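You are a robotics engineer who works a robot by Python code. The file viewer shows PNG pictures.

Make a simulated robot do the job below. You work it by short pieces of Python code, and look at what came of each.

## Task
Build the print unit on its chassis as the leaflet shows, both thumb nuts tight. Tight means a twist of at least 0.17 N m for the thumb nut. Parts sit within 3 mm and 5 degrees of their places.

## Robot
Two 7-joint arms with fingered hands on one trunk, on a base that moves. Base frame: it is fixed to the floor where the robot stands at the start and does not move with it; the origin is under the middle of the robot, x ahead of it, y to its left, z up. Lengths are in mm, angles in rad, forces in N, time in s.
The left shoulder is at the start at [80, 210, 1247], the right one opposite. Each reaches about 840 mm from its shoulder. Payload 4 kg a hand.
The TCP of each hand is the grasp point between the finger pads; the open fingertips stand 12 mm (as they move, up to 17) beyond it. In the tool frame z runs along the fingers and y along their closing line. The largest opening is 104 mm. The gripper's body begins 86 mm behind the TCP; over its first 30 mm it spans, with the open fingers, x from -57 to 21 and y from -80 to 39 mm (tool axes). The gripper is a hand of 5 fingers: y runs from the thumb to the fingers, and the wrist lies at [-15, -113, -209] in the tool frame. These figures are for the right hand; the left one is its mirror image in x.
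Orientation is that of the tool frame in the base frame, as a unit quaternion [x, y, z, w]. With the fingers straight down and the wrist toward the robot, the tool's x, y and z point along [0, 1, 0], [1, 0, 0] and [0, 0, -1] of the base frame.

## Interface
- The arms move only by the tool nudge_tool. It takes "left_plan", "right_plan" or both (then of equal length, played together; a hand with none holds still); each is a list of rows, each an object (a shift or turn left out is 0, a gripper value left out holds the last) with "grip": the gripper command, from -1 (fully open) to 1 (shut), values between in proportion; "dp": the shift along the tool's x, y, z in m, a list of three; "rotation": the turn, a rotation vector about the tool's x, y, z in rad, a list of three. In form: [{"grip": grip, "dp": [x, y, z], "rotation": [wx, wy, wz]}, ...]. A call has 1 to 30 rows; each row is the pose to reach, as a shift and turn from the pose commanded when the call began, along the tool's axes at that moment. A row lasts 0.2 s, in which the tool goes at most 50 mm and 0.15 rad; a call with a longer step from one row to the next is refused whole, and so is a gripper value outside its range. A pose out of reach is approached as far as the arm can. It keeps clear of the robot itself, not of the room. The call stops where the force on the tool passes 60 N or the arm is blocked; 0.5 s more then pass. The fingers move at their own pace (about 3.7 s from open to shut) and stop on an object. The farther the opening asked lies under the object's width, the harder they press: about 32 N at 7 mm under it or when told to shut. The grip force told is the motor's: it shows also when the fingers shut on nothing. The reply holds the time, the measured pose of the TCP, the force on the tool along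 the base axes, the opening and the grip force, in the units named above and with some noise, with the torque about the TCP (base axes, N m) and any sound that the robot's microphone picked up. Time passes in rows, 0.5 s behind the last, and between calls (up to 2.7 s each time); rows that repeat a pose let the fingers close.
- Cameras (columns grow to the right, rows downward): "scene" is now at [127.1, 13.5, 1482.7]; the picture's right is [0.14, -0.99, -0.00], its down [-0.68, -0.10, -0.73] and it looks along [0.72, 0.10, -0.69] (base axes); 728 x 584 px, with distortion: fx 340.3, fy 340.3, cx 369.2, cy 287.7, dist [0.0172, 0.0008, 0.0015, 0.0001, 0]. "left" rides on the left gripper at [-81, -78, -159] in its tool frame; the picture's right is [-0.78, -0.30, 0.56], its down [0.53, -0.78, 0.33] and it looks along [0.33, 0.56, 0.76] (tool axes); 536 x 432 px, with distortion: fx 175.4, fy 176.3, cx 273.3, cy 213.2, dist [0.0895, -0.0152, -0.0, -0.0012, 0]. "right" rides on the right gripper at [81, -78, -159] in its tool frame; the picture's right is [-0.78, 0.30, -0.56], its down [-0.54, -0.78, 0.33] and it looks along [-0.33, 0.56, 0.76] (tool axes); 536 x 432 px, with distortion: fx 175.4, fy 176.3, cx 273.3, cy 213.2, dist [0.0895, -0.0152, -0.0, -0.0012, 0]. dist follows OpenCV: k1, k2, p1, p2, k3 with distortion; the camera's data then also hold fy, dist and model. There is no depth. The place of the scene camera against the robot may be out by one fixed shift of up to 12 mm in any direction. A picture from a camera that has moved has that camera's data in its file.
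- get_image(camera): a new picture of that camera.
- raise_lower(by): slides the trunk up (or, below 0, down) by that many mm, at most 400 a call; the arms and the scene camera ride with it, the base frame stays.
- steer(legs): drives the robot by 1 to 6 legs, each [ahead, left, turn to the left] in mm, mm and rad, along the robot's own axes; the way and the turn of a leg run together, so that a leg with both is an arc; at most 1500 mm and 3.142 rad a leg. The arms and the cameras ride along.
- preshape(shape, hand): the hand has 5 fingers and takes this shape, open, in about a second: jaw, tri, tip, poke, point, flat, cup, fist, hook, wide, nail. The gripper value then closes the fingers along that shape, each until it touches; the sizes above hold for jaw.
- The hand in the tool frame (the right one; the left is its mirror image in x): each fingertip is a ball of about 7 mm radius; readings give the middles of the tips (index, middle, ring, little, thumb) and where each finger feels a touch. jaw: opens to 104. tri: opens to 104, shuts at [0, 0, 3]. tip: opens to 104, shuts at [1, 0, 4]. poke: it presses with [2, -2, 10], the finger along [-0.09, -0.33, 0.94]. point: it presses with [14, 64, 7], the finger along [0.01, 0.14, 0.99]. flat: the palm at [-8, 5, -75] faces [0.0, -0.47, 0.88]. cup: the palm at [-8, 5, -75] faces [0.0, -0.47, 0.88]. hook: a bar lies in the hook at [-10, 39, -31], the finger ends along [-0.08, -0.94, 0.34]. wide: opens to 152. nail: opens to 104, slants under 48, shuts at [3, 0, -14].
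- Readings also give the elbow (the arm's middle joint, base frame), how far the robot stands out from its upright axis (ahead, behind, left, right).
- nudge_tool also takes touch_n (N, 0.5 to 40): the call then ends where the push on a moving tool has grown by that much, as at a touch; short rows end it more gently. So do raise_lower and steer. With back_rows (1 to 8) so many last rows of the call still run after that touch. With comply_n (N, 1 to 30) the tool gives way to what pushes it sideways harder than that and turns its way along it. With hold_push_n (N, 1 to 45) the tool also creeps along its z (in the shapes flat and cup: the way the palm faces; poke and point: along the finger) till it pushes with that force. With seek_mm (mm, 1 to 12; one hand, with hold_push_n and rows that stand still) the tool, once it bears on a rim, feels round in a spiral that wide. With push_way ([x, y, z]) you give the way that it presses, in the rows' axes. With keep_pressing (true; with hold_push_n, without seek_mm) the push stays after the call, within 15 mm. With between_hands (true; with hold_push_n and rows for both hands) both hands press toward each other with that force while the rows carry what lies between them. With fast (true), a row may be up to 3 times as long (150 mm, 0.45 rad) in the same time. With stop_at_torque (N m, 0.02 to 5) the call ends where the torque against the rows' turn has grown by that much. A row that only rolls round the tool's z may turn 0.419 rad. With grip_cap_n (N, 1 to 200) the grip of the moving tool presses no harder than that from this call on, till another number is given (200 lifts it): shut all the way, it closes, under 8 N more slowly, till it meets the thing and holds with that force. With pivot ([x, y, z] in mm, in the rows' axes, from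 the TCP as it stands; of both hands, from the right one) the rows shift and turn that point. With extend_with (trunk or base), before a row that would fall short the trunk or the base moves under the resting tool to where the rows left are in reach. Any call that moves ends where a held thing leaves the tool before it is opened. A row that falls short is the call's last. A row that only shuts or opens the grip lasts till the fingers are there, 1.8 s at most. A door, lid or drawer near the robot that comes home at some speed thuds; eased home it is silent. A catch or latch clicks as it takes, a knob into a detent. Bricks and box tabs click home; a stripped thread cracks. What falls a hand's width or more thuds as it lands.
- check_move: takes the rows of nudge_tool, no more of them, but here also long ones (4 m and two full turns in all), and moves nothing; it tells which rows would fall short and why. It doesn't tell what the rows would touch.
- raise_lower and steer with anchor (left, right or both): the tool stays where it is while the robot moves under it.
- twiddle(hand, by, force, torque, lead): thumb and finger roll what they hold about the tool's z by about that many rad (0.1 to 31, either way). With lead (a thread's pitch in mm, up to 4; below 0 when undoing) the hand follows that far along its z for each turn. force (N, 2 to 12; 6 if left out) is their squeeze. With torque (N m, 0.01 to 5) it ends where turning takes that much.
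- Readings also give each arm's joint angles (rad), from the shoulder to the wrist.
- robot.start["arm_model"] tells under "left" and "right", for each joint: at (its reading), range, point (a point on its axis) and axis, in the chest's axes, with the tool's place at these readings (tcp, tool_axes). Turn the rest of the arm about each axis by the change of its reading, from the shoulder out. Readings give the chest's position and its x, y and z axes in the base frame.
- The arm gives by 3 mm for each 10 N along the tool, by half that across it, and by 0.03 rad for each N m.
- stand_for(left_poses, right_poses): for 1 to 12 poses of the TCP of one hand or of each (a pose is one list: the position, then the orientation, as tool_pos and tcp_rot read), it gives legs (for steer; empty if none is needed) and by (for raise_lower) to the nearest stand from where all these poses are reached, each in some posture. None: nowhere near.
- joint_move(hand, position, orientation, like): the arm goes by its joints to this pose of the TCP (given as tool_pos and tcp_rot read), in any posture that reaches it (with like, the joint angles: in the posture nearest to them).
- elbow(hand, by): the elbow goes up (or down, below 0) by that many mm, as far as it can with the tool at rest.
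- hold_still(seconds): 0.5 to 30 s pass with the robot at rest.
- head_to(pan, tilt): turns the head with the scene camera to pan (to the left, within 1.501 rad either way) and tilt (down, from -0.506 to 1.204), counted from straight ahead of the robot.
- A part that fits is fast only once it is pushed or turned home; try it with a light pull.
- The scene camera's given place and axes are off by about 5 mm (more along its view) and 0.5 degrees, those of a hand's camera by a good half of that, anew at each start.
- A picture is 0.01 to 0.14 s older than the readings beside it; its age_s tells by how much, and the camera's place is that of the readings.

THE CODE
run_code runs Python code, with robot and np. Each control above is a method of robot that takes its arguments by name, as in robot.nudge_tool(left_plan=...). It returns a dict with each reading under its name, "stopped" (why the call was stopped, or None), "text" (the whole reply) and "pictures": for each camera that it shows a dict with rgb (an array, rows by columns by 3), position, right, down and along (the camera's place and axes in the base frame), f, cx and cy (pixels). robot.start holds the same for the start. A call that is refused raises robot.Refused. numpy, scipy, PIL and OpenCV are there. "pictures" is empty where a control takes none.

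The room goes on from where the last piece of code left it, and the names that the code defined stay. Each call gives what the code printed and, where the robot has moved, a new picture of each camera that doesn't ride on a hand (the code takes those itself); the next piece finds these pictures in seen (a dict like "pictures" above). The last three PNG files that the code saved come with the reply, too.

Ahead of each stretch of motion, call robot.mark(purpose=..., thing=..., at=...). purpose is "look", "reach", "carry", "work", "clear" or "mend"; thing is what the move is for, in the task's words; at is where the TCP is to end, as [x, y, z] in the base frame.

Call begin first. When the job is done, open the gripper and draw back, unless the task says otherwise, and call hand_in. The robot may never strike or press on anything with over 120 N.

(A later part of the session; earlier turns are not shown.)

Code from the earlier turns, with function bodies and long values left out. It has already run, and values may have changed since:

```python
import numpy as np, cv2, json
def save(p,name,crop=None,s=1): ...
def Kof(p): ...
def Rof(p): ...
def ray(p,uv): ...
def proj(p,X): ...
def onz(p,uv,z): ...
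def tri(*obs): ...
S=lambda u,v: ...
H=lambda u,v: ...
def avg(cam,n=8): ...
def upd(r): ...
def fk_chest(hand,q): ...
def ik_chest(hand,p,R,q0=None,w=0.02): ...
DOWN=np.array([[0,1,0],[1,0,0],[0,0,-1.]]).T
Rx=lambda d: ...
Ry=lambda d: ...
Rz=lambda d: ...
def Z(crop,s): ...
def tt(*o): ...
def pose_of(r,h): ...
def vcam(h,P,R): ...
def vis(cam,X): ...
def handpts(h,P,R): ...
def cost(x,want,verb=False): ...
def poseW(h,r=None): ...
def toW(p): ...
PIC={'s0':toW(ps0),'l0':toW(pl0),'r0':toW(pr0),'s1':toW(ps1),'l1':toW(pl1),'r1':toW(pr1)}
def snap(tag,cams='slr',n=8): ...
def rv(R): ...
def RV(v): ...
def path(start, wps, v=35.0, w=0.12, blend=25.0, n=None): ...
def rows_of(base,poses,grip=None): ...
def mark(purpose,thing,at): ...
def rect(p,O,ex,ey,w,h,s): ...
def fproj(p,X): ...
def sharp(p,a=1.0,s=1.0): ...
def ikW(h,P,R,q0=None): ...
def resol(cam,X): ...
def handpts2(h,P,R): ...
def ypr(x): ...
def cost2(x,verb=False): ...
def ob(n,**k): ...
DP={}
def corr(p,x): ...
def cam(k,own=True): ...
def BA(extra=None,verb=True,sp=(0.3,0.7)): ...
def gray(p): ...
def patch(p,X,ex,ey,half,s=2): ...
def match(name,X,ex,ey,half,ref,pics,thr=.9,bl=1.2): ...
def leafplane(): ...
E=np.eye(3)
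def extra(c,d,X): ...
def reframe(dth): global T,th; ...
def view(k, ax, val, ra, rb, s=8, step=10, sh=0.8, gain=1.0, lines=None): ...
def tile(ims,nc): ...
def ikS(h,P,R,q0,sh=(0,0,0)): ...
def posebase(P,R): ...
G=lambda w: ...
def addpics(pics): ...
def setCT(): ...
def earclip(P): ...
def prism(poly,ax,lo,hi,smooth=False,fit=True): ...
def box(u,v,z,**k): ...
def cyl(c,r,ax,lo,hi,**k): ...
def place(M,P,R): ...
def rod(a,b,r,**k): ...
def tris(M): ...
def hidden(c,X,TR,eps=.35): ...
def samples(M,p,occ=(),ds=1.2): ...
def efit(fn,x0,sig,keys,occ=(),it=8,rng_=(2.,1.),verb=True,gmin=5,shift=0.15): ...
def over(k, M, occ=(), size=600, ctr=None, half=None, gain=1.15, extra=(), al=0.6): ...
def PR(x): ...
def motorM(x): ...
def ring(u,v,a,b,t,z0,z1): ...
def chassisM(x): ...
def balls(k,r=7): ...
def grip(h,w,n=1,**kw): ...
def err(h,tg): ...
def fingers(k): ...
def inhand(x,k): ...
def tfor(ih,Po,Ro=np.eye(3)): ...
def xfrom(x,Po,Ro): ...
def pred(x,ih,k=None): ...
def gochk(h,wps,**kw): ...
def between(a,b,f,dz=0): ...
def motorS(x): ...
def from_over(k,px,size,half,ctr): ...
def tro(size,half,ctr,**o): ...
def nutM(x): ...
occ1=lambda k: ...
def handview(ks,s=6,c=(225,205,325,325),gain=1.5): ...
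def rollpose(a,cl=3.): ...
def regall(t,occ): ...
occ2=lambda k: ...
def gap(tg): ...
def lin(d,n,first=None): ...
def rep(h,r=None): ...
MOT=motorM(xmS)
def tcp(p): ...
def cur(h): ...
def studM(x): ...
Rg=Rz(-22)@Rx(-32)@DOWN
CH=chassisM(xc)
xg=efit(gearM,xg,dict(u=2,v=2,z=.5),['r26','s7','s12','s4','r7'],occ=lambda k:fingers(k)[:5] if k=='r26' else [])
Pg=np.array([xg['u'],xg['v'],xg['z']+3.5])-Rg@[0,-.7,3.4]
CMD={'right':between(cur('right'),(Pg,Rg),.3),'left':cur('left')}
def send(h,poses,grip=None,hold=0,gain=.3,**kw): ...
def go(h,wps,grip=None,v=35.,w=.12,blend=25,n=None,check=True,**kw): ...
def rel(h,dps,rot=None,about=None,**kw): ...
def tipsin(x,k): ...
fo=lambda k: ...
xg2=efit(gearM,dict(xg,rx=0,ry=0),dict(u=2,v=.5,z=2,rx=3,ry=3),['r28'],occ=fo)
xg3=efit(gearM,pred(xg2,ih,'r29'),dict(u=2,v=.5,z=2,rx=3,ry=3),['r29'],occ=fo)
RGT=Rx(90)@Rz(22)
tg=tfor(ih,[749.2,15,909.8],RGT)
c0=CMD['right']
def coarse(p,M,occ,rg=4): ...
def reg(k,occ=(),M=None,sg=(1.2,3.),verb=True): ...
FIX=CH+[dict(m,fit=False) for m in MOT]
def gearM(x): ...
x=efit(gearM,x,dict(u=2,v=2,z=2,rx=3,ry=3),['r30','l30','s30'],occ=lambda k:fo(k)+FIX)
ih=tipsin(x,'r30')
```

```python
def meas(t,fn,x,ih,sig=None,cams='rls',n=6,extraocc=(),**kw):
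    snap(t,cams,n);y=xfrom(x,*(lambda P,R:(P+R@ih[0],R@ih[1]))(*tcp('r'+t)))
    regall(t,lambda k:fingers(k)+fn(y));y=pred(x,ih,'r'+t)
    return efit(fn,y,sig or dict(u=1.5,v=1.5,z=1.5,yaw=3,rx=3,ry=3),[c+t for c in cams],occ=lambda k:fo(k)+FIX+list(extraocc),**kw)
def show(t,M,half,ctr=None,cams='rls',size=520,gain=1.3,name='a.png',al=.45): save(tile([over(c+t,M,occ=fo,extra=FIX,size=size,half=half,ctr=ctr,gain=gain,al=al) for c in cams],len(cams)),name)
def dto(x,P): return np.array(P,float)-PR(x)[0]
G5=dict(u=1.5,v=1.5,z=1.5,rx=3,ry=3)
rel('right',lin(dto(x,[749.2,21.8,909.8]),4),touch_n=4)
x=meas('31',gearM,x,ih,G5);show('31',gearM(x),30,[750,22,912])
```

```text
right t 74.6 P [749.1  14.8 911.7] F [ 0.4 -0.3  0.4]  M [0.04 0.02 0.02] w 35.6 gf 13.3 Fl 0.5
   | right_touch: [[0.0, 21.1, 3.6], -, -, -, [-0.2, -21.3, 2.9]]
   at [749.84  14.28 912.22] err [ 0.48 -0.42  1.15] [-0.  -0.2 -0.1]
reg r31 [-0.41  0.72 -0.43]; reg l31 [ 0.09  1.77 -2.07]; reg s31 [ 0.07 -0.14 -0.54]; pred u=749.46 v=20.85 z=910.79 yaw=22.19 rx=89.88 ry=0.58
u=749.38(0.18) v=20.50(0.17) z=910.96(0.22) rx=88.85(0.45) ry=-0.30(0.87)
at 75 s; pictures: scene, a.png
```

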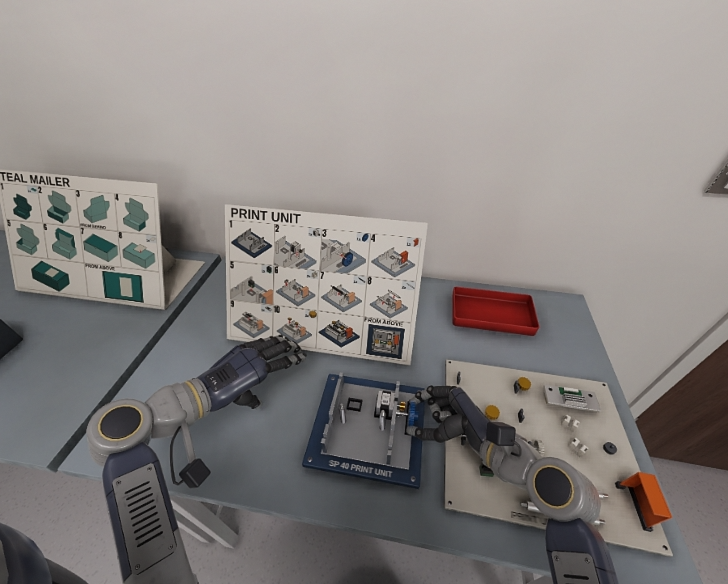

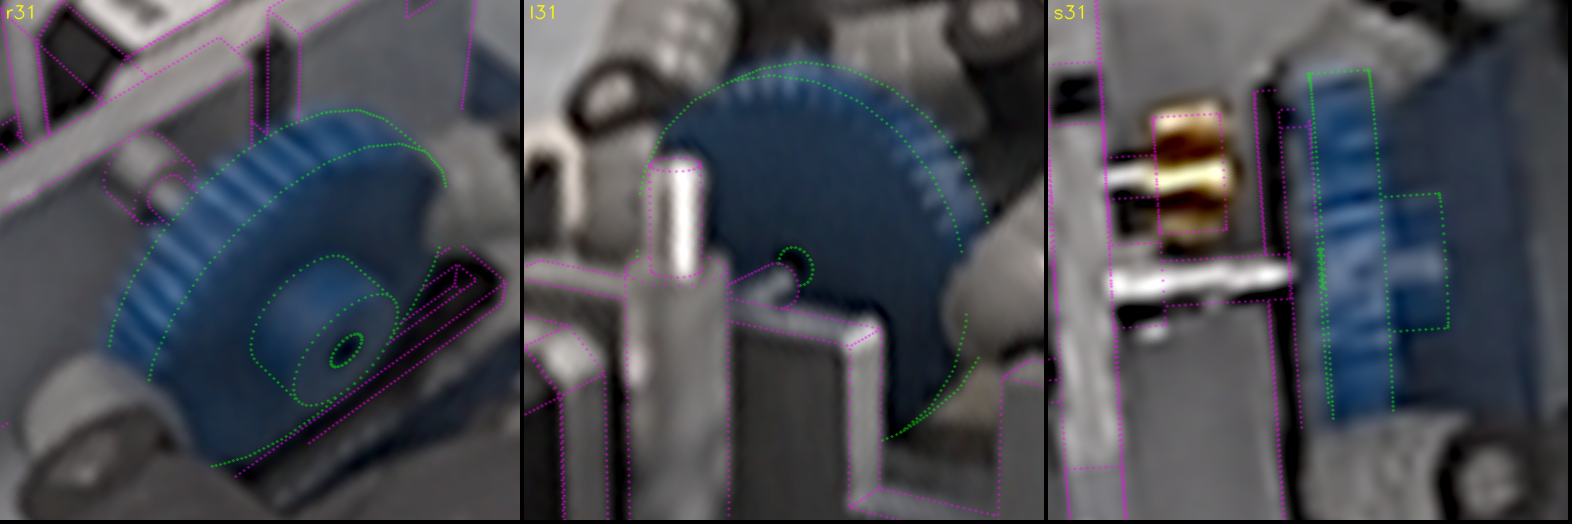

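```python
mark('work','gear',[750,32.5,911.5])
rel('right',lin([0,9,0],6,first=[-.2,0,-1.1]),touch_n=4)
x=meas('32',gearM,x,ih,G5);show('32',gearM(x),30,[750,26,912])
```

```text
right t 76.1 P [749.3  23.1 912.1] F [ 0.3 -0.4  0.6]  M [ 0.02 -0.01  0.01] w 35.6 gf 13.2 Fl 1.0
   | right_touch: [[0.1, 21.6, 4.0], -, -, -, [0.3, -21.3, 2.8]]
   at [749.58  22.56 912.34] err [ 0.28 -1.02  2.02] [-0.  -0.2 -0.1]
reg r32 [ 0.09  1.07 -1.39]; reg l32 [ 0.08  1.74 -2.03]; reg s32 [-0.04 -0.23 -0.3 ]; pred u=749.20 v=29.43 z=909.71 yaw=22.19 rx=89.85 ry=0.51
u=749.07(0.19) v=29.28(0.18) z=909.98(0.22) rx=88.70(0.46) ry=1.41(0.92)
at 76 s; pictures: scene, a.png
```

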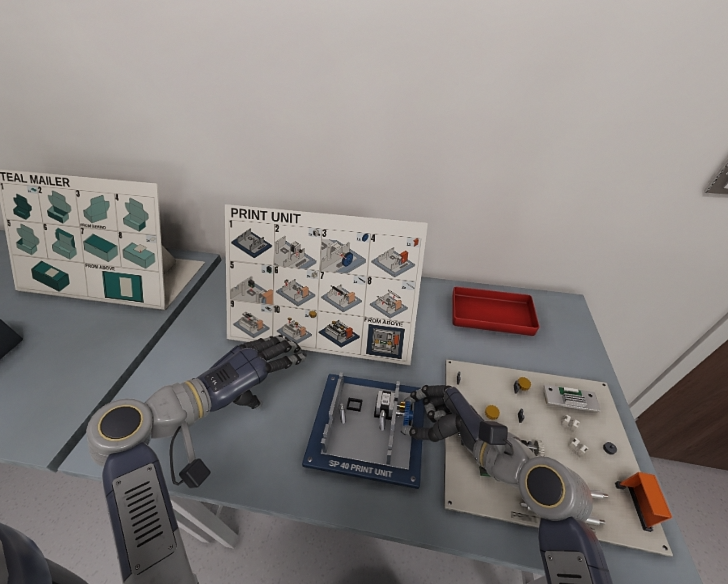

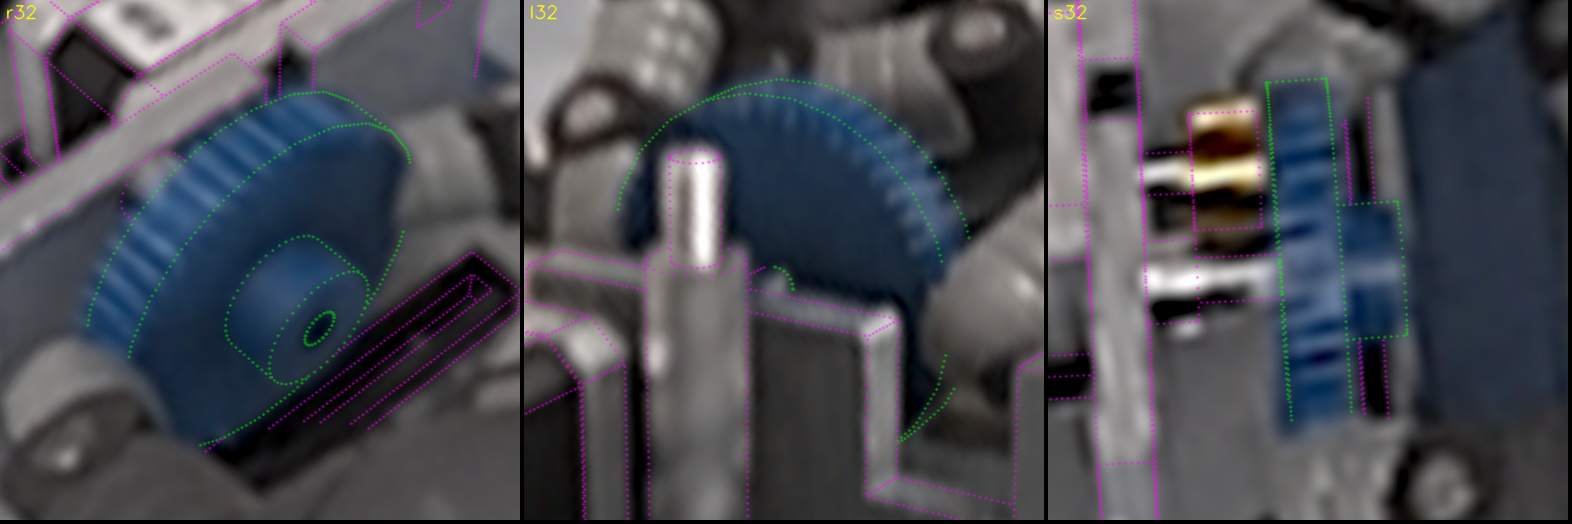

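```python
rel('right',lin([0,13,0],8),hold=1,touch_n=7)
x=meas('33',gearM,x,ih,G5);show('33',gearM(x),30,[750,30,912])
```

```text
right t 78.2 P [751.1  33.  910.9] F [-0.6 -5.7  0.1]  M [0.   0.01 0.  ] w 35.5 gf 13.0 Fl 0.8
   | right_touch: [[0.2, 21.3, 3.9], -, -, -, [0.5, -20.8, 3.3]]
   at [749.99  32.54 911.23] err [ 0.61 -3.73  0.31] [-0.  -0.2 -0.2]
reg r33 [ 1.84  0.9  -0.83]; reg l33 [ 0.12  1.41 -0.79]; reg s33 [ 0.   -0.16 -0.34]; pred u=750.11 v=39.31 z=909.25 yaw=22.12 rx=89.88 ry=0.45
u=749.84(0.22) v=38.56(0.22) z=910.34(0.22) rx=91.52(0.61) ry=-0.47(0.98)
at 78 s; pictures: scene, a.png
```

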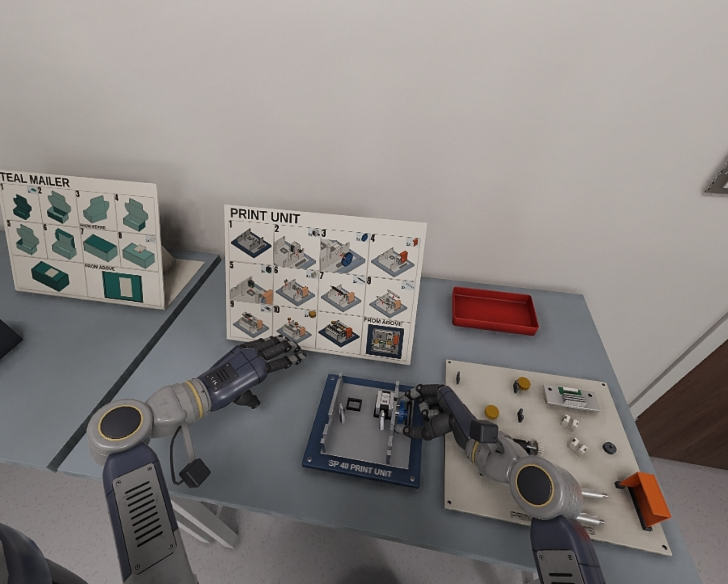

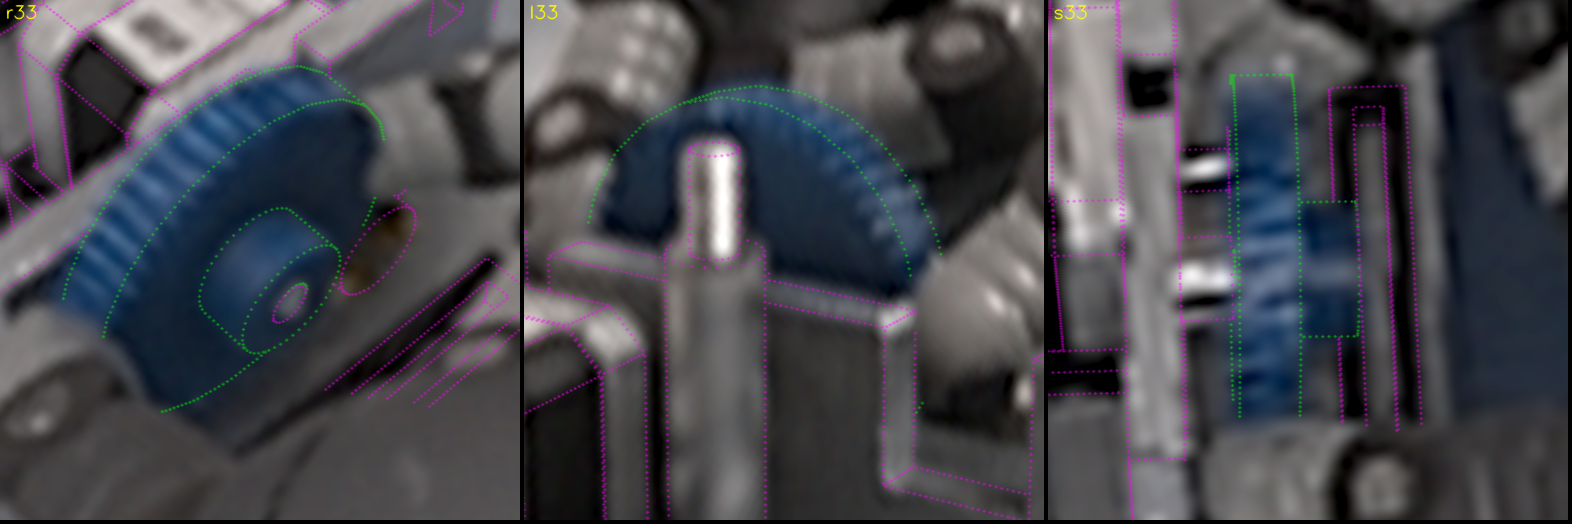

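```python
rel('right',lin([0,2.2,0],2),hold=1,touch_n=7)
```

```text
right t 79.0 P [749.7  33.6 911.8] F [-0.5 -7.8  0.4]  M [-0.03 -0.02 -0.01] w 35.5 gf 12.4 Fl 0.7
   | right_touch: [[0.1, 21.3, 4.3], -, -, -, [-1.3, -22.3, 3.2]]
   at [749.67  33.78 911.39] err [ 0.29 -4.7   0.47] [-0.1 -0.2 -0.3]
at 79 s; pictures: scene
```

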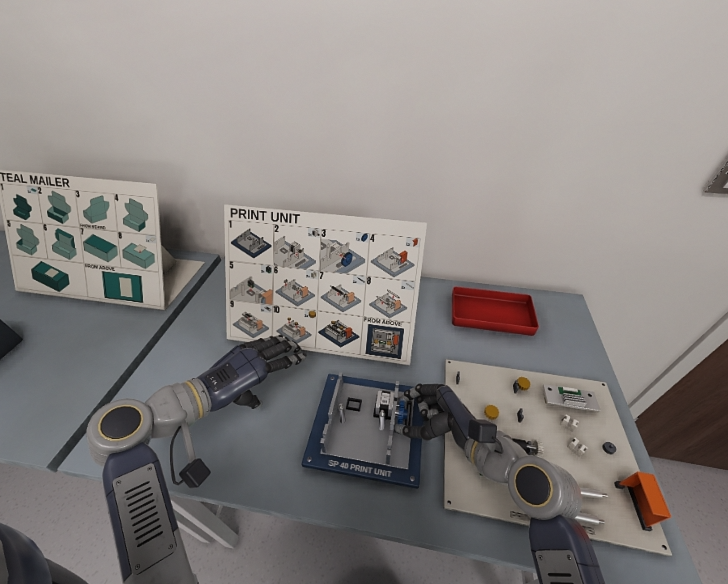

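```python
def coverM(x):
    a,W,H,t=x['a'],x['W'],x['H'],x['t']
    return place([prism([(-t/2,0),(t/2,0),(t/2,H-t),(W,H-t),(W,H),(-t/2,H)],0,-a,a-t),box((a-t,a),(-t/2,W),(x['e'],H))],*PR(x))
for o in(dict(s7=(110,127),r1=(609,708),r0=(1172,62)),dict(s7=(341,241),r1=(884,712),r0=(1255,232)),dict(s7=(393,171),r1=(884,625),r0=(1365,208)),dict(s7=(168,62),r1=(613,612),r0=(1280,43))):tro(500,52,[683,-330,900],**o)
HOLD=[box((657,719),(-343,-335),(868,873))]
xv=efit(coverM,dict(u=688,v=-339,z=868.4,yaw=0,rx=0,ry=0,a=27,W=20,H=60,t=2.5,e=7),dict(u=2,v=2,yaw=2,rx=2,ry=1,a=1,W=2,H=3,t=.5,e=1),['s4','s7','s12','s0','r0','l0','r1','r6','r26'],occ=lambda k:HOLD+(fingers(k) if k=='r26' else []),rng_=(2.5,1),it=10)
save(tile([over(k,coverM(xv),size=400,half=48,gain=1.4) for k in('s7','r6','r26','r0')],4),'a.png')
```

```text
[ 710.8 -320.4  931.1] [1.5, 1.7, 0.2]
[ 657.2 -320.8  931.3] [0.7, 0.8, 0.4]
[ 657.6 -342.9  930. ] [0.4, 0.8, 1.0]
[ 711.9 -344.2  928.7] [0.5, 0.5, 0.5]
u=684.49(0.11) v=-341.87(0.18) yaw=-0.49(0.13) rx=0.96(0.18) ry=0.03(0.09) a=26.89(0.04) W=21.99(0.11) H=61.56(0.15) t=0.36(0.06) e=5.83(0.39)
at 79 s; pictures: a.png
```

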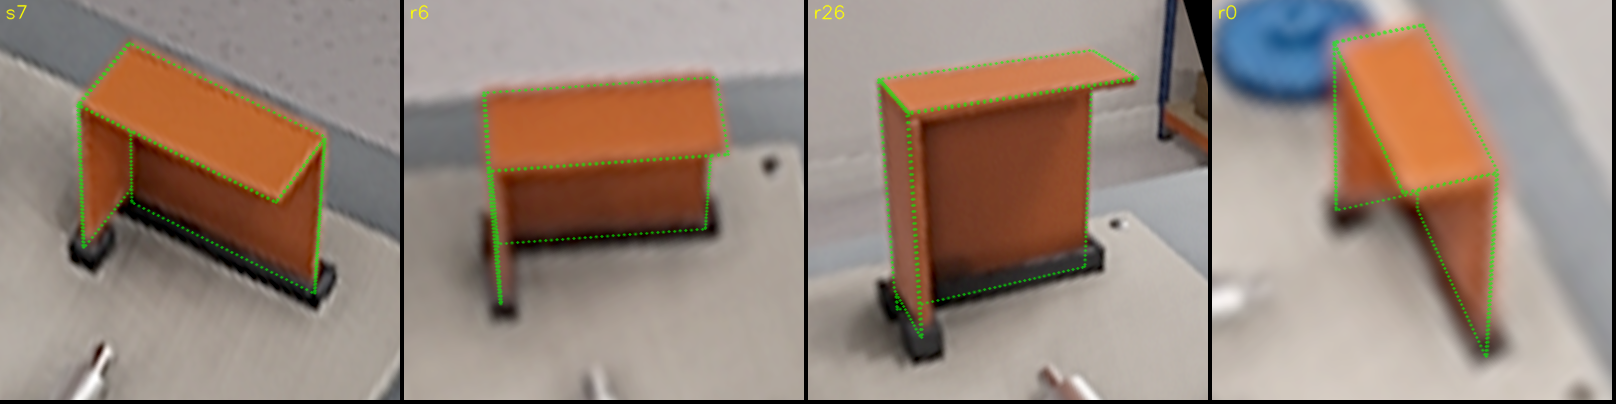

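```python
rel('right',lin([0,2.6,0],2),hold=1,touch_n=6)
snap('34','rl',4);save(handview(['r33','r34'],5),'a.png')
```

```text
right t 79.8 P [749.5  35.2 911. ] F [ -0.9 -11.5   1.1]  M [-0.06 -0.    0.03] w 35.9 gf 13.0 Fl 0.6
   | right_touch: [[0.4, 20.9, 3.5], -, -, -, [-1.5, -21.7, 3.3]]
   at [750.22  34.78 911.47] err [ 0.84 -6.29  0.55] [-0.  -0.3 -0.4]
at 80 s; pictures: scene, a.png
```

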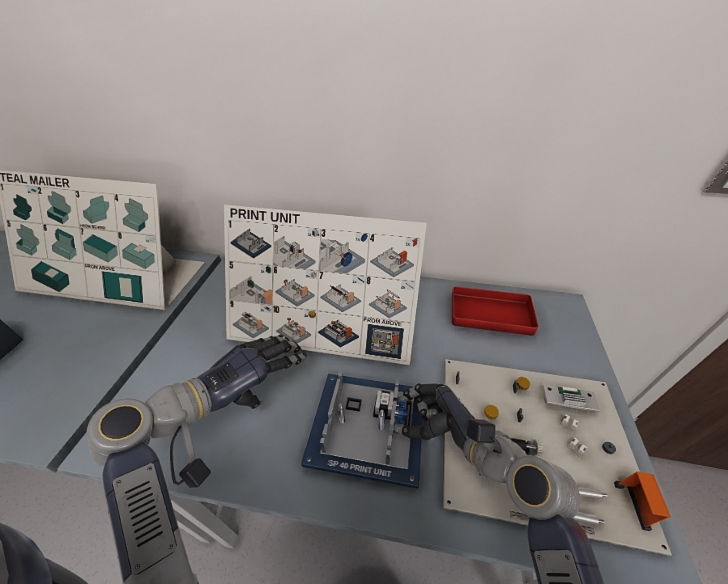

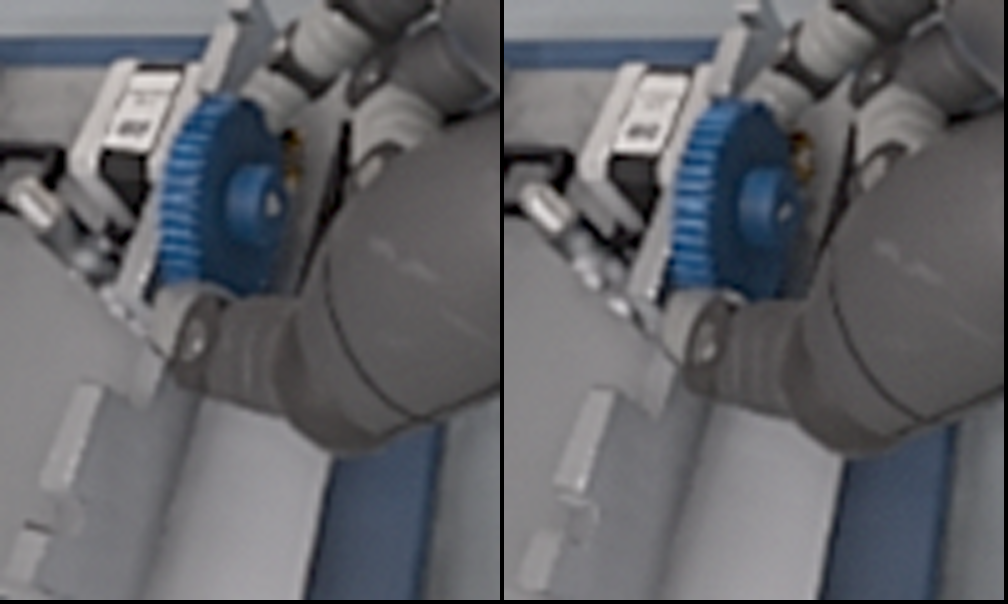

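```python
rel('right',lin([0,-9.3,0],4),hold=2)
x=meas('35',gearM,x,ih,G5)
```

```text
right t 81.1 P [749.3  32.3 910.7] F [ 2.2  1.3 -1.8] mean [ 2.5  0.8 -1.5] M [-0.01  0.04 -0.01] w 35.7 gf 12.8 Fl 0.6
   | right_touch: [[0.1, 21.5, 4.4], -, -, -, [1.4, -21.4, 3.3]]
   at [749.49  31.91 911.  ] err [-0.73  6.43 -0.47] [0.1 0.1 0.3]
reg r35 [ 0.35  0.61 -0.33]; reg l35 [-1.47  0.34 -0.37]; reg s35 [ 0.05 -0.15 -0.56]; pred u=749.37 v=38.46 z=909.49 yaw=22.28 rx=89.87 ry=0.64
u=749.18(0.19) v=38.18(0.21) z=910.19(0.22) rx=90.84(0.61) ry=0.58(0.95)
at 81 s; pictures: scene
```

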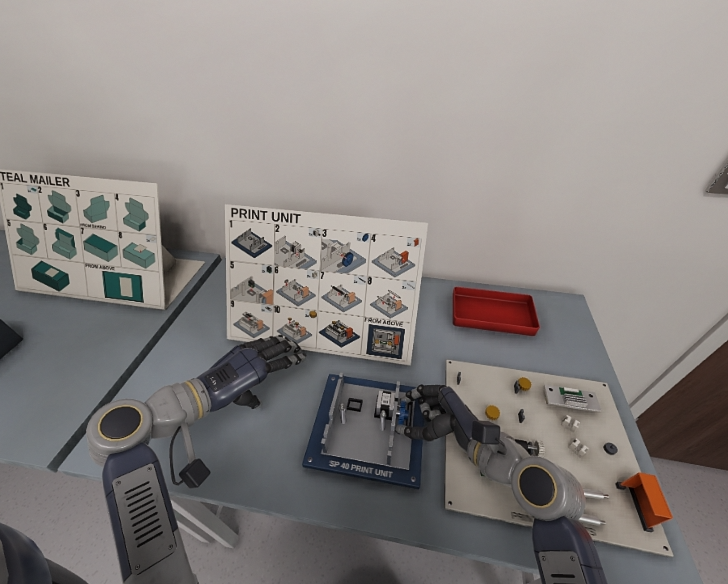

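```python
rel('right',lin([.7,-2.,-.4],2),hold=2)
x=meas('36',gearM,x,ih,G5)
```

```text
right t 82.0 P [750.5  30.4 911.5] F [ 0.8  1.5 -0.8] mean [ 0.3  0.9 -1.8] M [ 0.01 -0.03  0.01] w 35.7 gf 13.3 Fl 0.5
   | right_touch: [[0.3, 21.0, 3.9], -, -, -, [0.2, -21.8, 3.4]]
   at [750.03  29.21 911.42] err [-0.16 -0.7   0.82] [-0.1  0.  -0. ]
reg r36 [0.73 1.44 0.01]; reg l36 [-1.51  0.29 -0.43]; reg s36 [ 0.02 -0.16 -0.39]; pred u=749.64 v=35.83 z=909.84 yaw=22.15 rx=89.79 ry=0.60
u=749.51(0.20) v=35.45(0.20) z=910.37(0.22) rx=90.77(0.55) ry=-1.17(1.00)
at 82 s; pictures: scene
```

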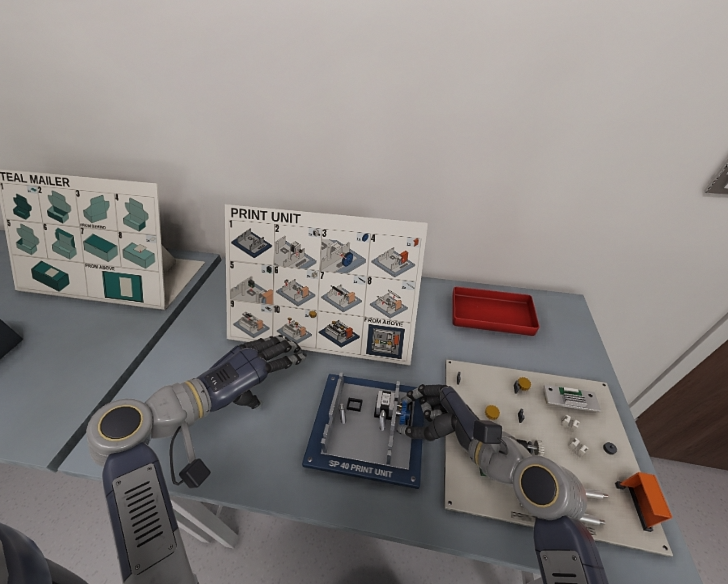

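```python
def send(h,poses,grip=None,hold=0,gain=.3,**kw):
    b=CMD[h];rows=rows_of(b,poses,grip);rows+=[rows[-1]]*hold
    if 'way' in kw: kw['push_way']=(b[1].T@np.array(kw.pop('way'),float)).tolist()
    r=upd(robot.nudge_tool(**{h+'_plan':rows},**kw));rep(h);m=cur(h);tg=poses[-1]
    print('   at',m[0].round(2),'err',(m[0]-tg[0]).round(2),np.degrees(rv(m[1]@tg[1].T)).round(1))
    if r['stopped'] or 'hold_push_n' in kw or 'comply_n' in kw: CMD[h]=m
    else: CMD[h]=between(tg,m,gain if np.linalg.norm(r[h+'_wrist_force'])<2.5 else 0)
    return r
rel('right',lin([0,5,-.7],4),touch_n=5)
mark('clear','gear',[750,5,935])
grip('right',54,1)
P,R=CMD['right'];go('right',[(P+[0,-14,8],R),(P+[0,-35,35],Rx(-12)@R)],v=12,blend=8);snap('37','rs',6)
xgS=dict(x,u=749.3,v=38.8,z=910,rx=90,ry=0);regall('37',lambda k:fingers(k)+gearM(xgS))
xgS=efit(gearM,xgS,G5,['r37','s37'],occ=lambda k:fo(k)+FIX);show('37',gearM(xgS),40,[750,30,912],'rs',size=450)
```

```text
right t 83.1 P [750.4  33.1 910.9] F [-1.8 -1.7 -1.7]  M [0.02 0.02 0.  ] w 35.6 gf 12.9 Fl 1.4
   | right_touch: [[0.0, 19.5, 4.0], -, -, -, [1.0, -22.3, 3.7]]
   at [750.56  31.99 910.62] err [ 0.41 -2.71  0.48] [0. 0. 0.]
right t 84.6 P [750.7  34.5 912. ] F [ 0.8  0.4 -0.1] mean [-0.9 -0.6 -0.5] M [0.01 0.01 0.04] w 54.1 gf 0.2 Fl 0.3
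   tips [0.5, 33.9, 3.7] [0.0, -35.6, 3.0]
right t 86.5 P [750.2  -1.5 944.6] F [ 0.4 -0.1 -0.9]  M [-0.01 -0.01 -0.01] w 54.1 gf 0.0 Fl 0.3
   at [749.74  -0.56 944.67] err [-0.4  -0.26 -0.47] [0.2 0.2 0.1]
reg r37 [ 0.75 -0.94 -1.04]; reg s37 [ 0.02 -0.17 -0.53]; u=749.24(0.37) v=38.46(0.30) z=909.27(0.69) rx=90.49(0.60) ry=-1.16(0.99)
at 87 s; pictures: scene, a.png
```

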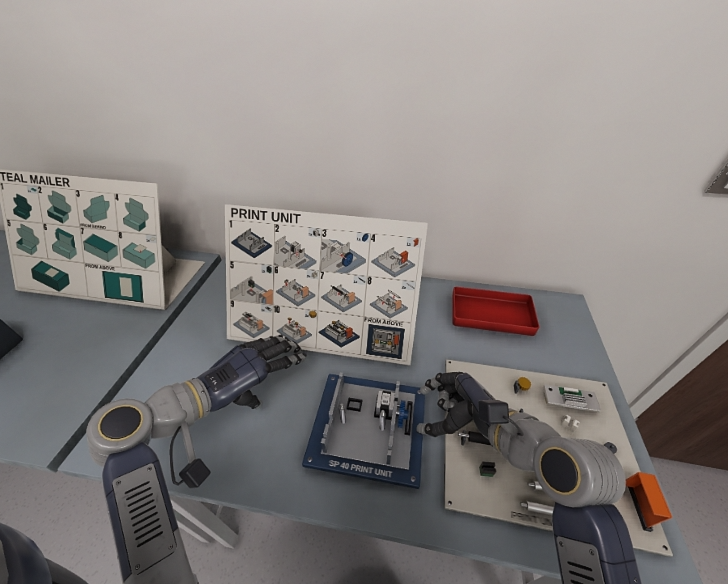

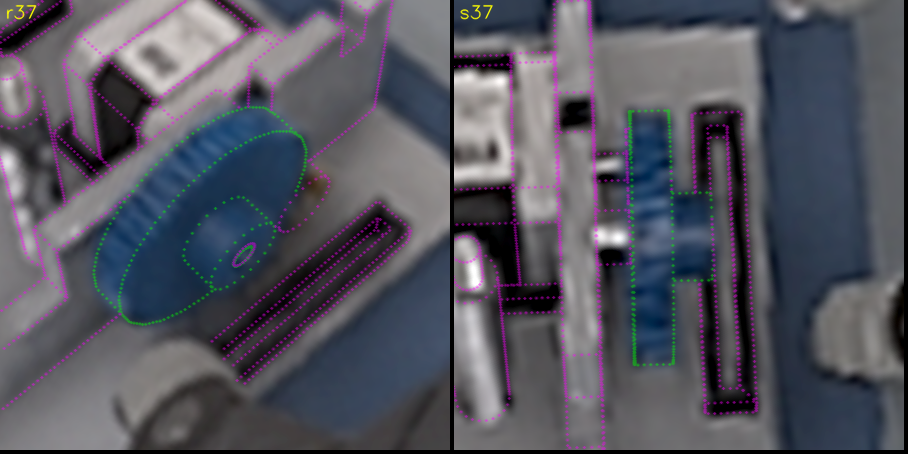

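```python
xgS.update(u=749.3,v=38.5,z=909.9,rx=90,ry=0);GEAR=gearM(xgS);FIX=CH+[dict(m,fit=False) for m in MOT+GEAR[:2]]
xv=efit(coverM,dict(xv,t=2.6,v=-341.2,W=21.3,H=62,a=27),dict(u=1,v=1,yaw=1,rx=1,a=.5,W=1,H=1,e=1),['s4','s7','s12','s0','r0','l0','r1','r6','r26','r29'],occ=lambda k:HOLD+(fingers(k) if k in('r26','r29') else []),rng_=(1.2,.8),it=6)
Pv,Rv=PR(xv);Rg=Rv@Rx(15)@DOWN;Cg=np.array([0,2.2,xv['H']-4.5]);Pg=Pv+Rv@Cg-Rg@[0,-.7,3.3]
mark('reach','cover',Pg);tg=(Pg+[0,0,20],Rg)
go('right',[between(CMD['right'],tg,.12,18),between(CMD['right'],tg,.93,18),tg],grip=G(64),v=42,blend=25);snap('38','sr',6)
xv2=efit(coverM,xv,dict(u=2,v=2,z=2),['r38'],occ=lambda k:fo(k)+HOLD,rng_=(2,1));ih=tipsin(xv2,'r38');print(Cg)
save(tile([over(k,coverM(x),extra=balls(k),size=500,half=62,gain=1.4,ctr=[684,-335,915]) for k,x in(('r38',xv2),('s38',xv))],2),'a.png')
```

```text
u=684.98(0.07) v=-341.66(0.16) yaw=0.34(0.11) rx=0.80(0.16) a=26.77(0.03) W=20.83(0.11) H=60.81(0.11) e=8.08(0.28)
right t 89.2 P [ 686.8 -343.4  946.2] F [-0.6  0.6  0.4]  M [0.02 0.04 0.  ] w 65.0 gf 0.1 Fl 0.2
   at [ 686.78 -342.43  945.85] err [ 1.08 -1.29 -2.06] [0.1 0.1 0. ]
u=684.67(0.34) v=-340.64(0.20) z=868.36(0.75)
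tips in part [40.1  1.4 72.9] [-38.4   0.5  73.9] mid [ 0.8  0.9 73.4]
[ 0.     2.2   56.308]
at 89 s; pictures: scene, a.png
```

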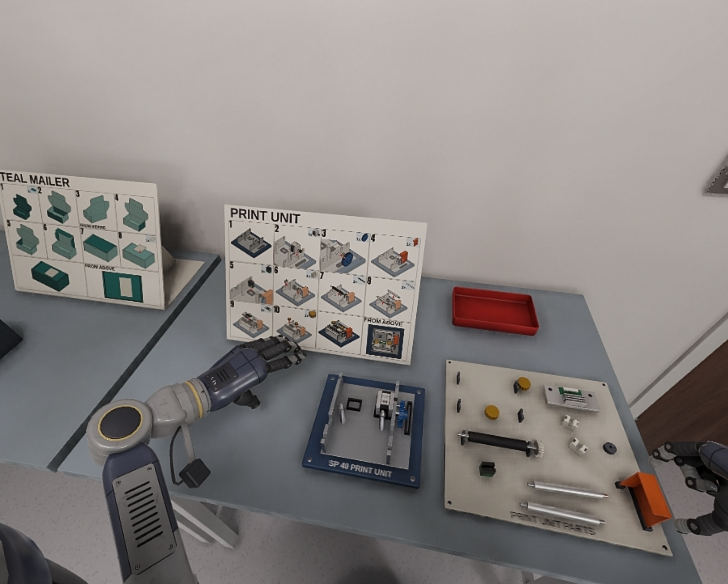

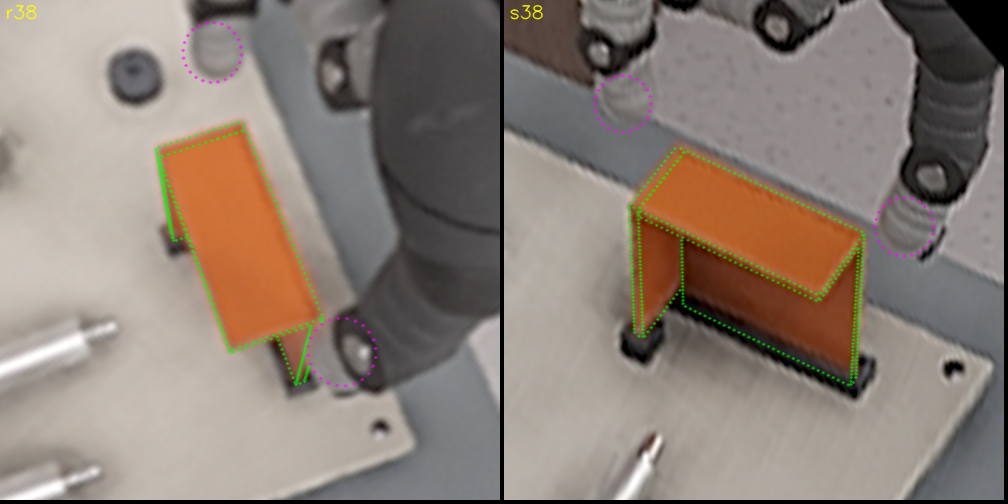

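```python
rel('right',lin(Rv@[-1.3,1.3,-16.8],4))
grip('right',0,2,grip_cap_n=11);snap('39','sr',6)
V6=dict(u=1.5,v=1.5,z=1.5,yaw=2,rx=2,ry=2)
xv2=efit(coverM,xv2,dict(u=2,v=2,z=.7,yaw=1,rx=1,ry=1),['r39'],occ=lambda k:fo(k)+HOLD,rng_=(2,1));ih=tipsin(xv2,'r39')
mark('carry','cover',[760,23,936])
rel('right',[[0,0,z] for z in(1.5,4,8,12)]);snap('40','sr',6)
xv3=efit(coverM,pred(xv2,ih,'r40'),V6,['r40','s40'],occ=fo,shift=.5);ih=tipsin(xv3,'r40')
save(tile([over(k,coverM(xv3),size=500,half=55,gain=1.4) for k in('r40','s40')],2),'a.png')
```

```text
right t 90.4 P [ 683.1 -340.   931.6] F [ 0.5 -0.5 -0.5]  M [0.02 0.   0.02] w 65.0 gf 0.0 Fl 0.6
   at [ 684.07 -340.07  931.06] err [-0.64 -0.07  0.55] [0.  0.2 0.2]
right t 92.1 P [ 684.1 -340.7  929.7] F [ 1.2 -0.2  0.4] mean [0.4 0.2 0.2] M [ 0.02 -0.02 -0.01] w 47.8 gf 10.8 Fl 1.0
   | right_touch: [[0.0, 24.9, 4.1], -, -, -, [-0.6, -29.1, 2.9]]
   tips [0.1, 29.9, 4.3] [-0.2, -33.6, 3.1]
u=684.91(0.70) v=-341.41(0.45) z=868.82(0.59) yaw=-0.35(0.25) rx=0.16(0.41) ry=-0.08(0.69)
tips in part [29.   3.6 56.8] [-34.5   2.2  58.1] mid [-2.7  2.9 57.5]
right t 93.4 P [ 683.8 -339.7  942.7] F [-0.2  0.6 -1.1]  M [ 0.01  0.02 -0.03] w 48.1 gf 10.9 Fl 0.4
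   | right_touch: [[-0.2, 25.3, 4.1], -, -, -, [-0.7, -29.8, 3.1]]
   at [ 684.25 -339.08  942.49] err [-0.27  0.95 -0.18] [0.1 0.1 0.1]
pred u=685.55 v=-340.24 z=881.23 yaw=-0.31 rx=0.19 ry=-0.03
u=684.58(0.46) v=-340.17(0.47) z=884.10(0.65) yaw=0.08(0.20) rx=-0.24(0.16) ry=-2.49(0.23)
tips in part [32.3  2.9 52.6] [-31.1   1.9  56.6] mid [ 0.6  2.4 54.6]
at 93 s; pictures: scene, a.png
```

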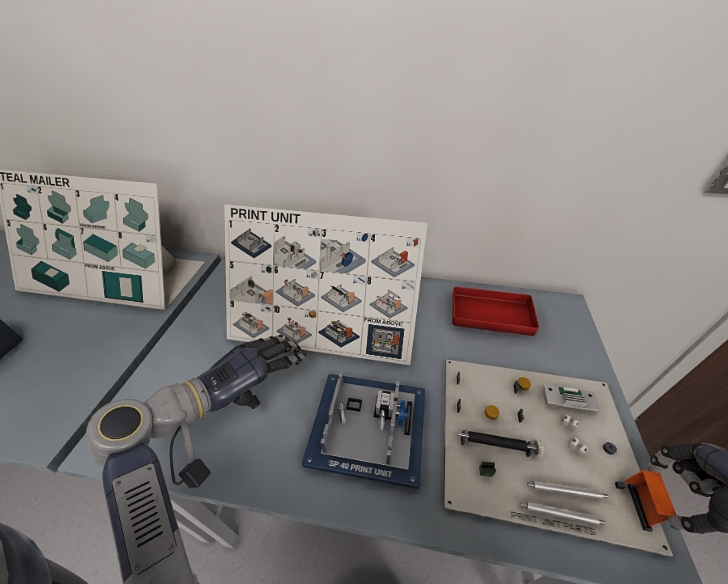

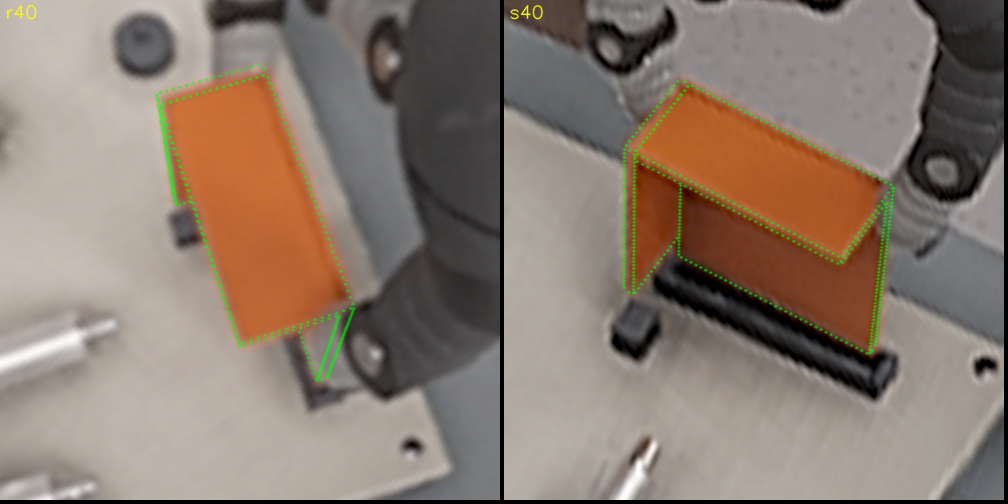

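```python
ih=((ih[0]+inhand(xv2,'r39')[0])/2,between(ih,inhand(xv2,'r39'),.5)[1])
go('right',[tfor(ih,[690,-320,918]),tfor(ih,[759.5,-20,918]),tfor(ih,[759.5,17,900]),tfor(ih,[759.5,18.5,890])],v=28,blend=18)
V6=dict(u=2,v=2,z=2,yaw=2,rx=2,ry=2)
x=meas('41',coverM,xv3,ih,V6,rng_=(3,1),it=10);ih=tipsin(x,'r41');show('41',coverM(x),55,[759,25,912])
```

```text
right t 97.9 P [761.   17.8 949. ] F [-0.4 -0.9 -1.3]  M [ 0.   -0.02 -0.05] w 47.8 gf 10.8 Fl 1.1
   | right_touch: [[0.0, 25.0, 3.7], -, -, -, [-1.3, -28.8, 3.0]]
   at [760.66  18.53 949.18] err [ 0.25 -1.67 -0.43] [ 0.1 -0.1 -0.1]
reg r41 [ 1.12 -0.95 -1.21]; reg l41 [-1.42  0.22 -0.49]; reg s41 [-0.03 -0.22 -0.45]; pred u=760.60 v=16.72 z=888.57 yaw=0.03 rx=0.09 ry=-0.00
u=760.22(0.20) v=15.60(0.24) z=889.93(0.21) yaw=0.80(0.21) rx=-1.07(0.20) ry=-2.11(0.18)
tips in part [31.2  2.4 53.1] [-32.    1.4  57.6] mid [-0.4  1.9 55.3]
at 98 s; pictures: scene, a.png
```

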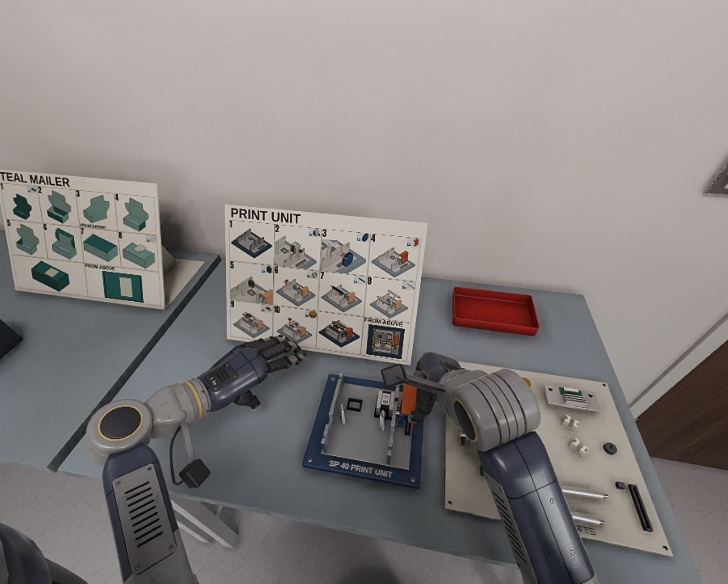

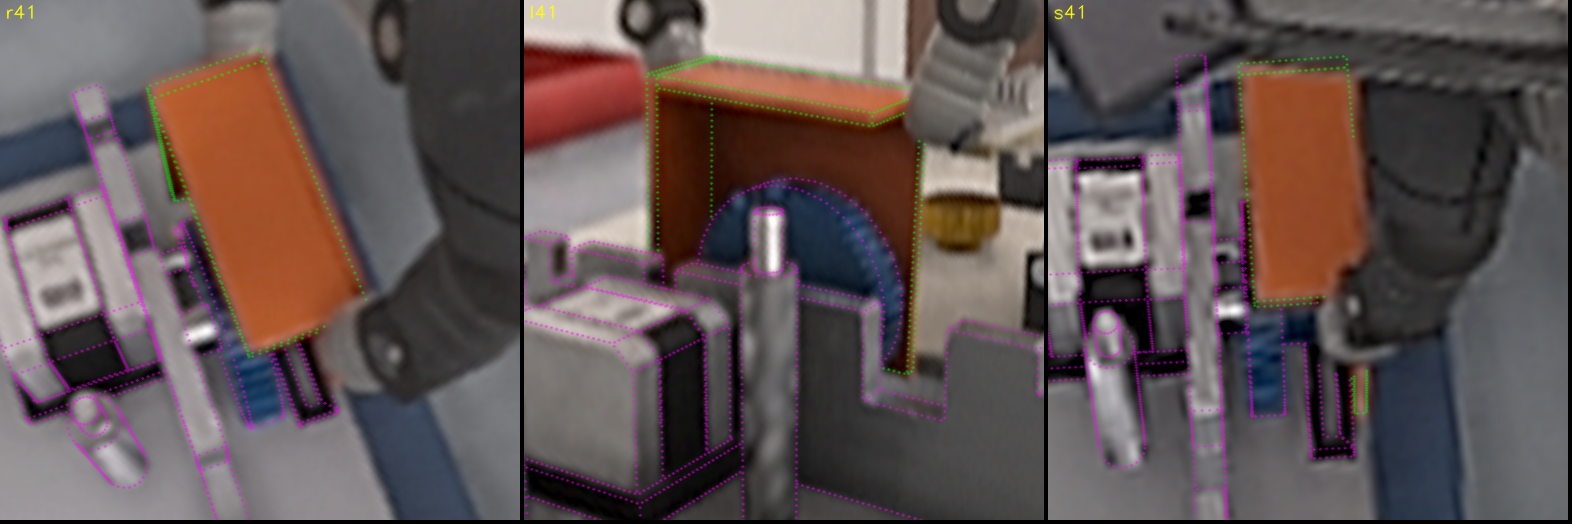

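```python
def align(x,Pt,Rt=np.eye(3),n=3,then=(),**kw):
    # shift the commanded pose by what takes the measured part to its aim
    Po,Ro=PR(x);P,R=CMD['right'];m=cur('right')[0];c=Po+P-m;w=rv(Rt@Ro.T);d=np.array(Pt,float)-Po;ps=[]
    for i in range(1,n+1):Q=RV(w*i/n);ps.append((c+Q@(P-c)+d*i/n,Q@R))
    e=ps[-1];ps+=[(e[0]+np.array(t,float),e[1]) for t in then]
    return send('right',ps,**kw)
align(x,[759.5,21.3,883.5],touch_n=3)
x=meas('42',coverM,x,ih,V6);ih=tipsin(x,'r42');show('42',coverM(x),36,[745,22,900])
```

```text
right t 99.2 P [762.   22.4 943.7] F [0.8 0.3 0.4]  M [ 0.04 -0.02 -0.02] w 47.8 gf 10.4 Fl 1.0
   | right_touch: [[0.0, 25.6, 4.2], -, -, -, [-1.0, -29.2, 2.8]]
   at [761.67  23.9  943.52] err [-0.26 -0.37  0.52] [-0.2 -0.2 -0.1]
reg r42 [ 0.85 -1.37 -1.38]; reg l42 [-1.48  0.24 -0.49]; reg s42 [-0.04 -0.22 -0.41]; pred u=758.95 v=22.14 z=883.75 yaw=-0.06 rx=-0.26 ry=-0.17
u=760.12(0.24) v=21.95(0.25) z=883.40(0.22) yaw=1.85(0.23) rx=-0.44(0.22) ry=-0.56(0.22)
tips in part [31.9  2.3 52.7] [-32.7   2.5  58.2] mid [-0.4  2.4 55.4]
at 99 s; pictures: scene, a.png
```

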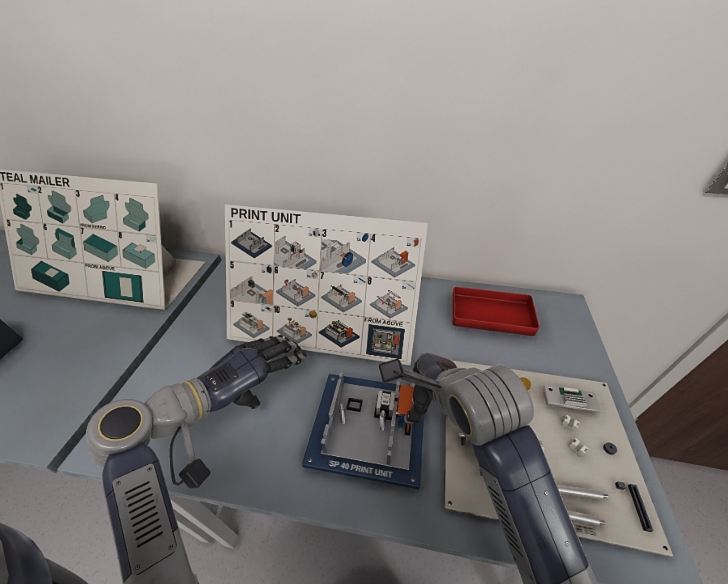

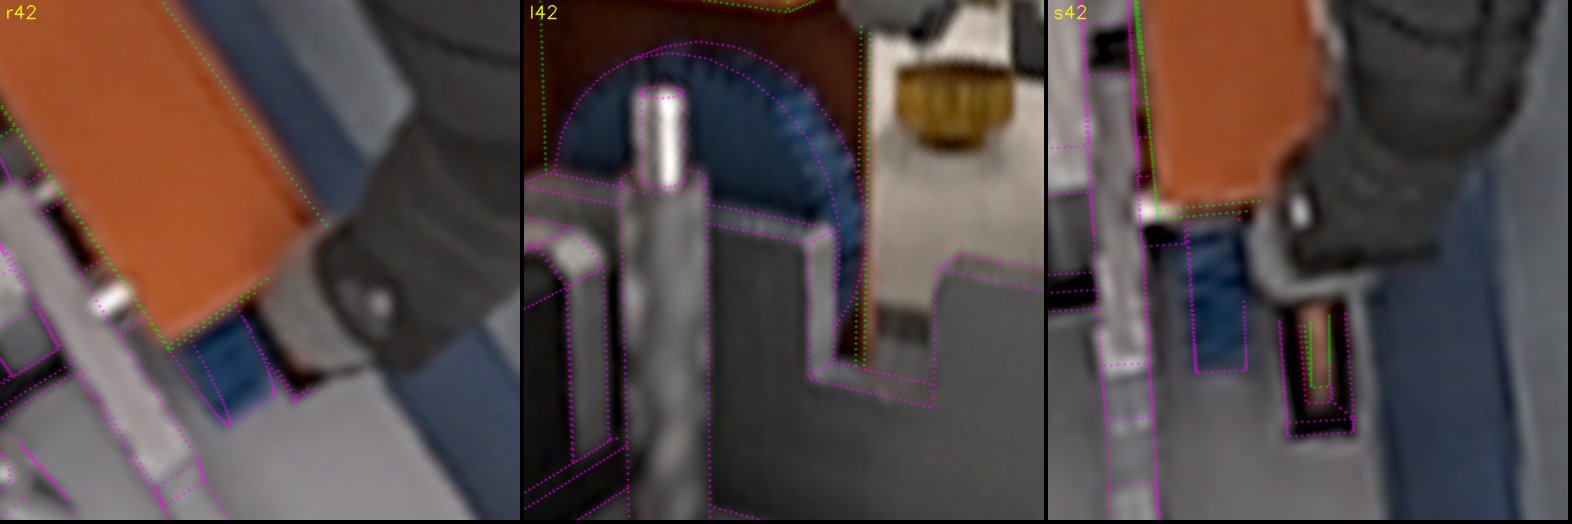

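```python
mark('work','cover',[761,23,935])
P,R=CMD['right'];Q=Rz(-.8);c=np.array([733,P[1],P[2]]);P1=c+Q@(P-c)
send('right',[(P1+[0,0,-z],Q@R) for z in(1,2.2,3.5,5,6.5,8,9.5,11)],touch_n=6)
x=meas('43',coverM,x,ih,V6);show('43',coverM(x),45,[755,22,905])
```

```text
right t 100.9 P [762.7  23.4 939.5] F [1.8 0.4 2.1]  M [ 0.02 -0.08 -0.03] w 47.3 gf 11.1 Fl 0.7
   | right_touch: [[-0.2, 25.7, 3.5], -, -, -, [-1.5, -27.7, 1.0]]
   | stopped in row 6 (right hand): the force on the tool changed by as much as was asked; the commanded pose now lies on the row's line, as far along as the tool got
   at [762.83  24.14 939.38] err [0.98 0.39 7.22] [-0.1 -0.4  0.1]
reg r43 [ 0.93 -0.16 -0.21]; reg l43 [-1.52  0.29 -0.44]; reg s43 [-0.03 -0.18 -0.47]; pred u=762.18 v=22.75 z=880.52 yaw=1.23 rx=-0.47 ry=-0.79
u=759.85(0.25) v=21.80(0.25) z=882.32(0.22) yaw=2.01(0.22) rx=-0.53(0.22) ry=1.86(0.23)
at 101 s; pictures: scene, a.png
```

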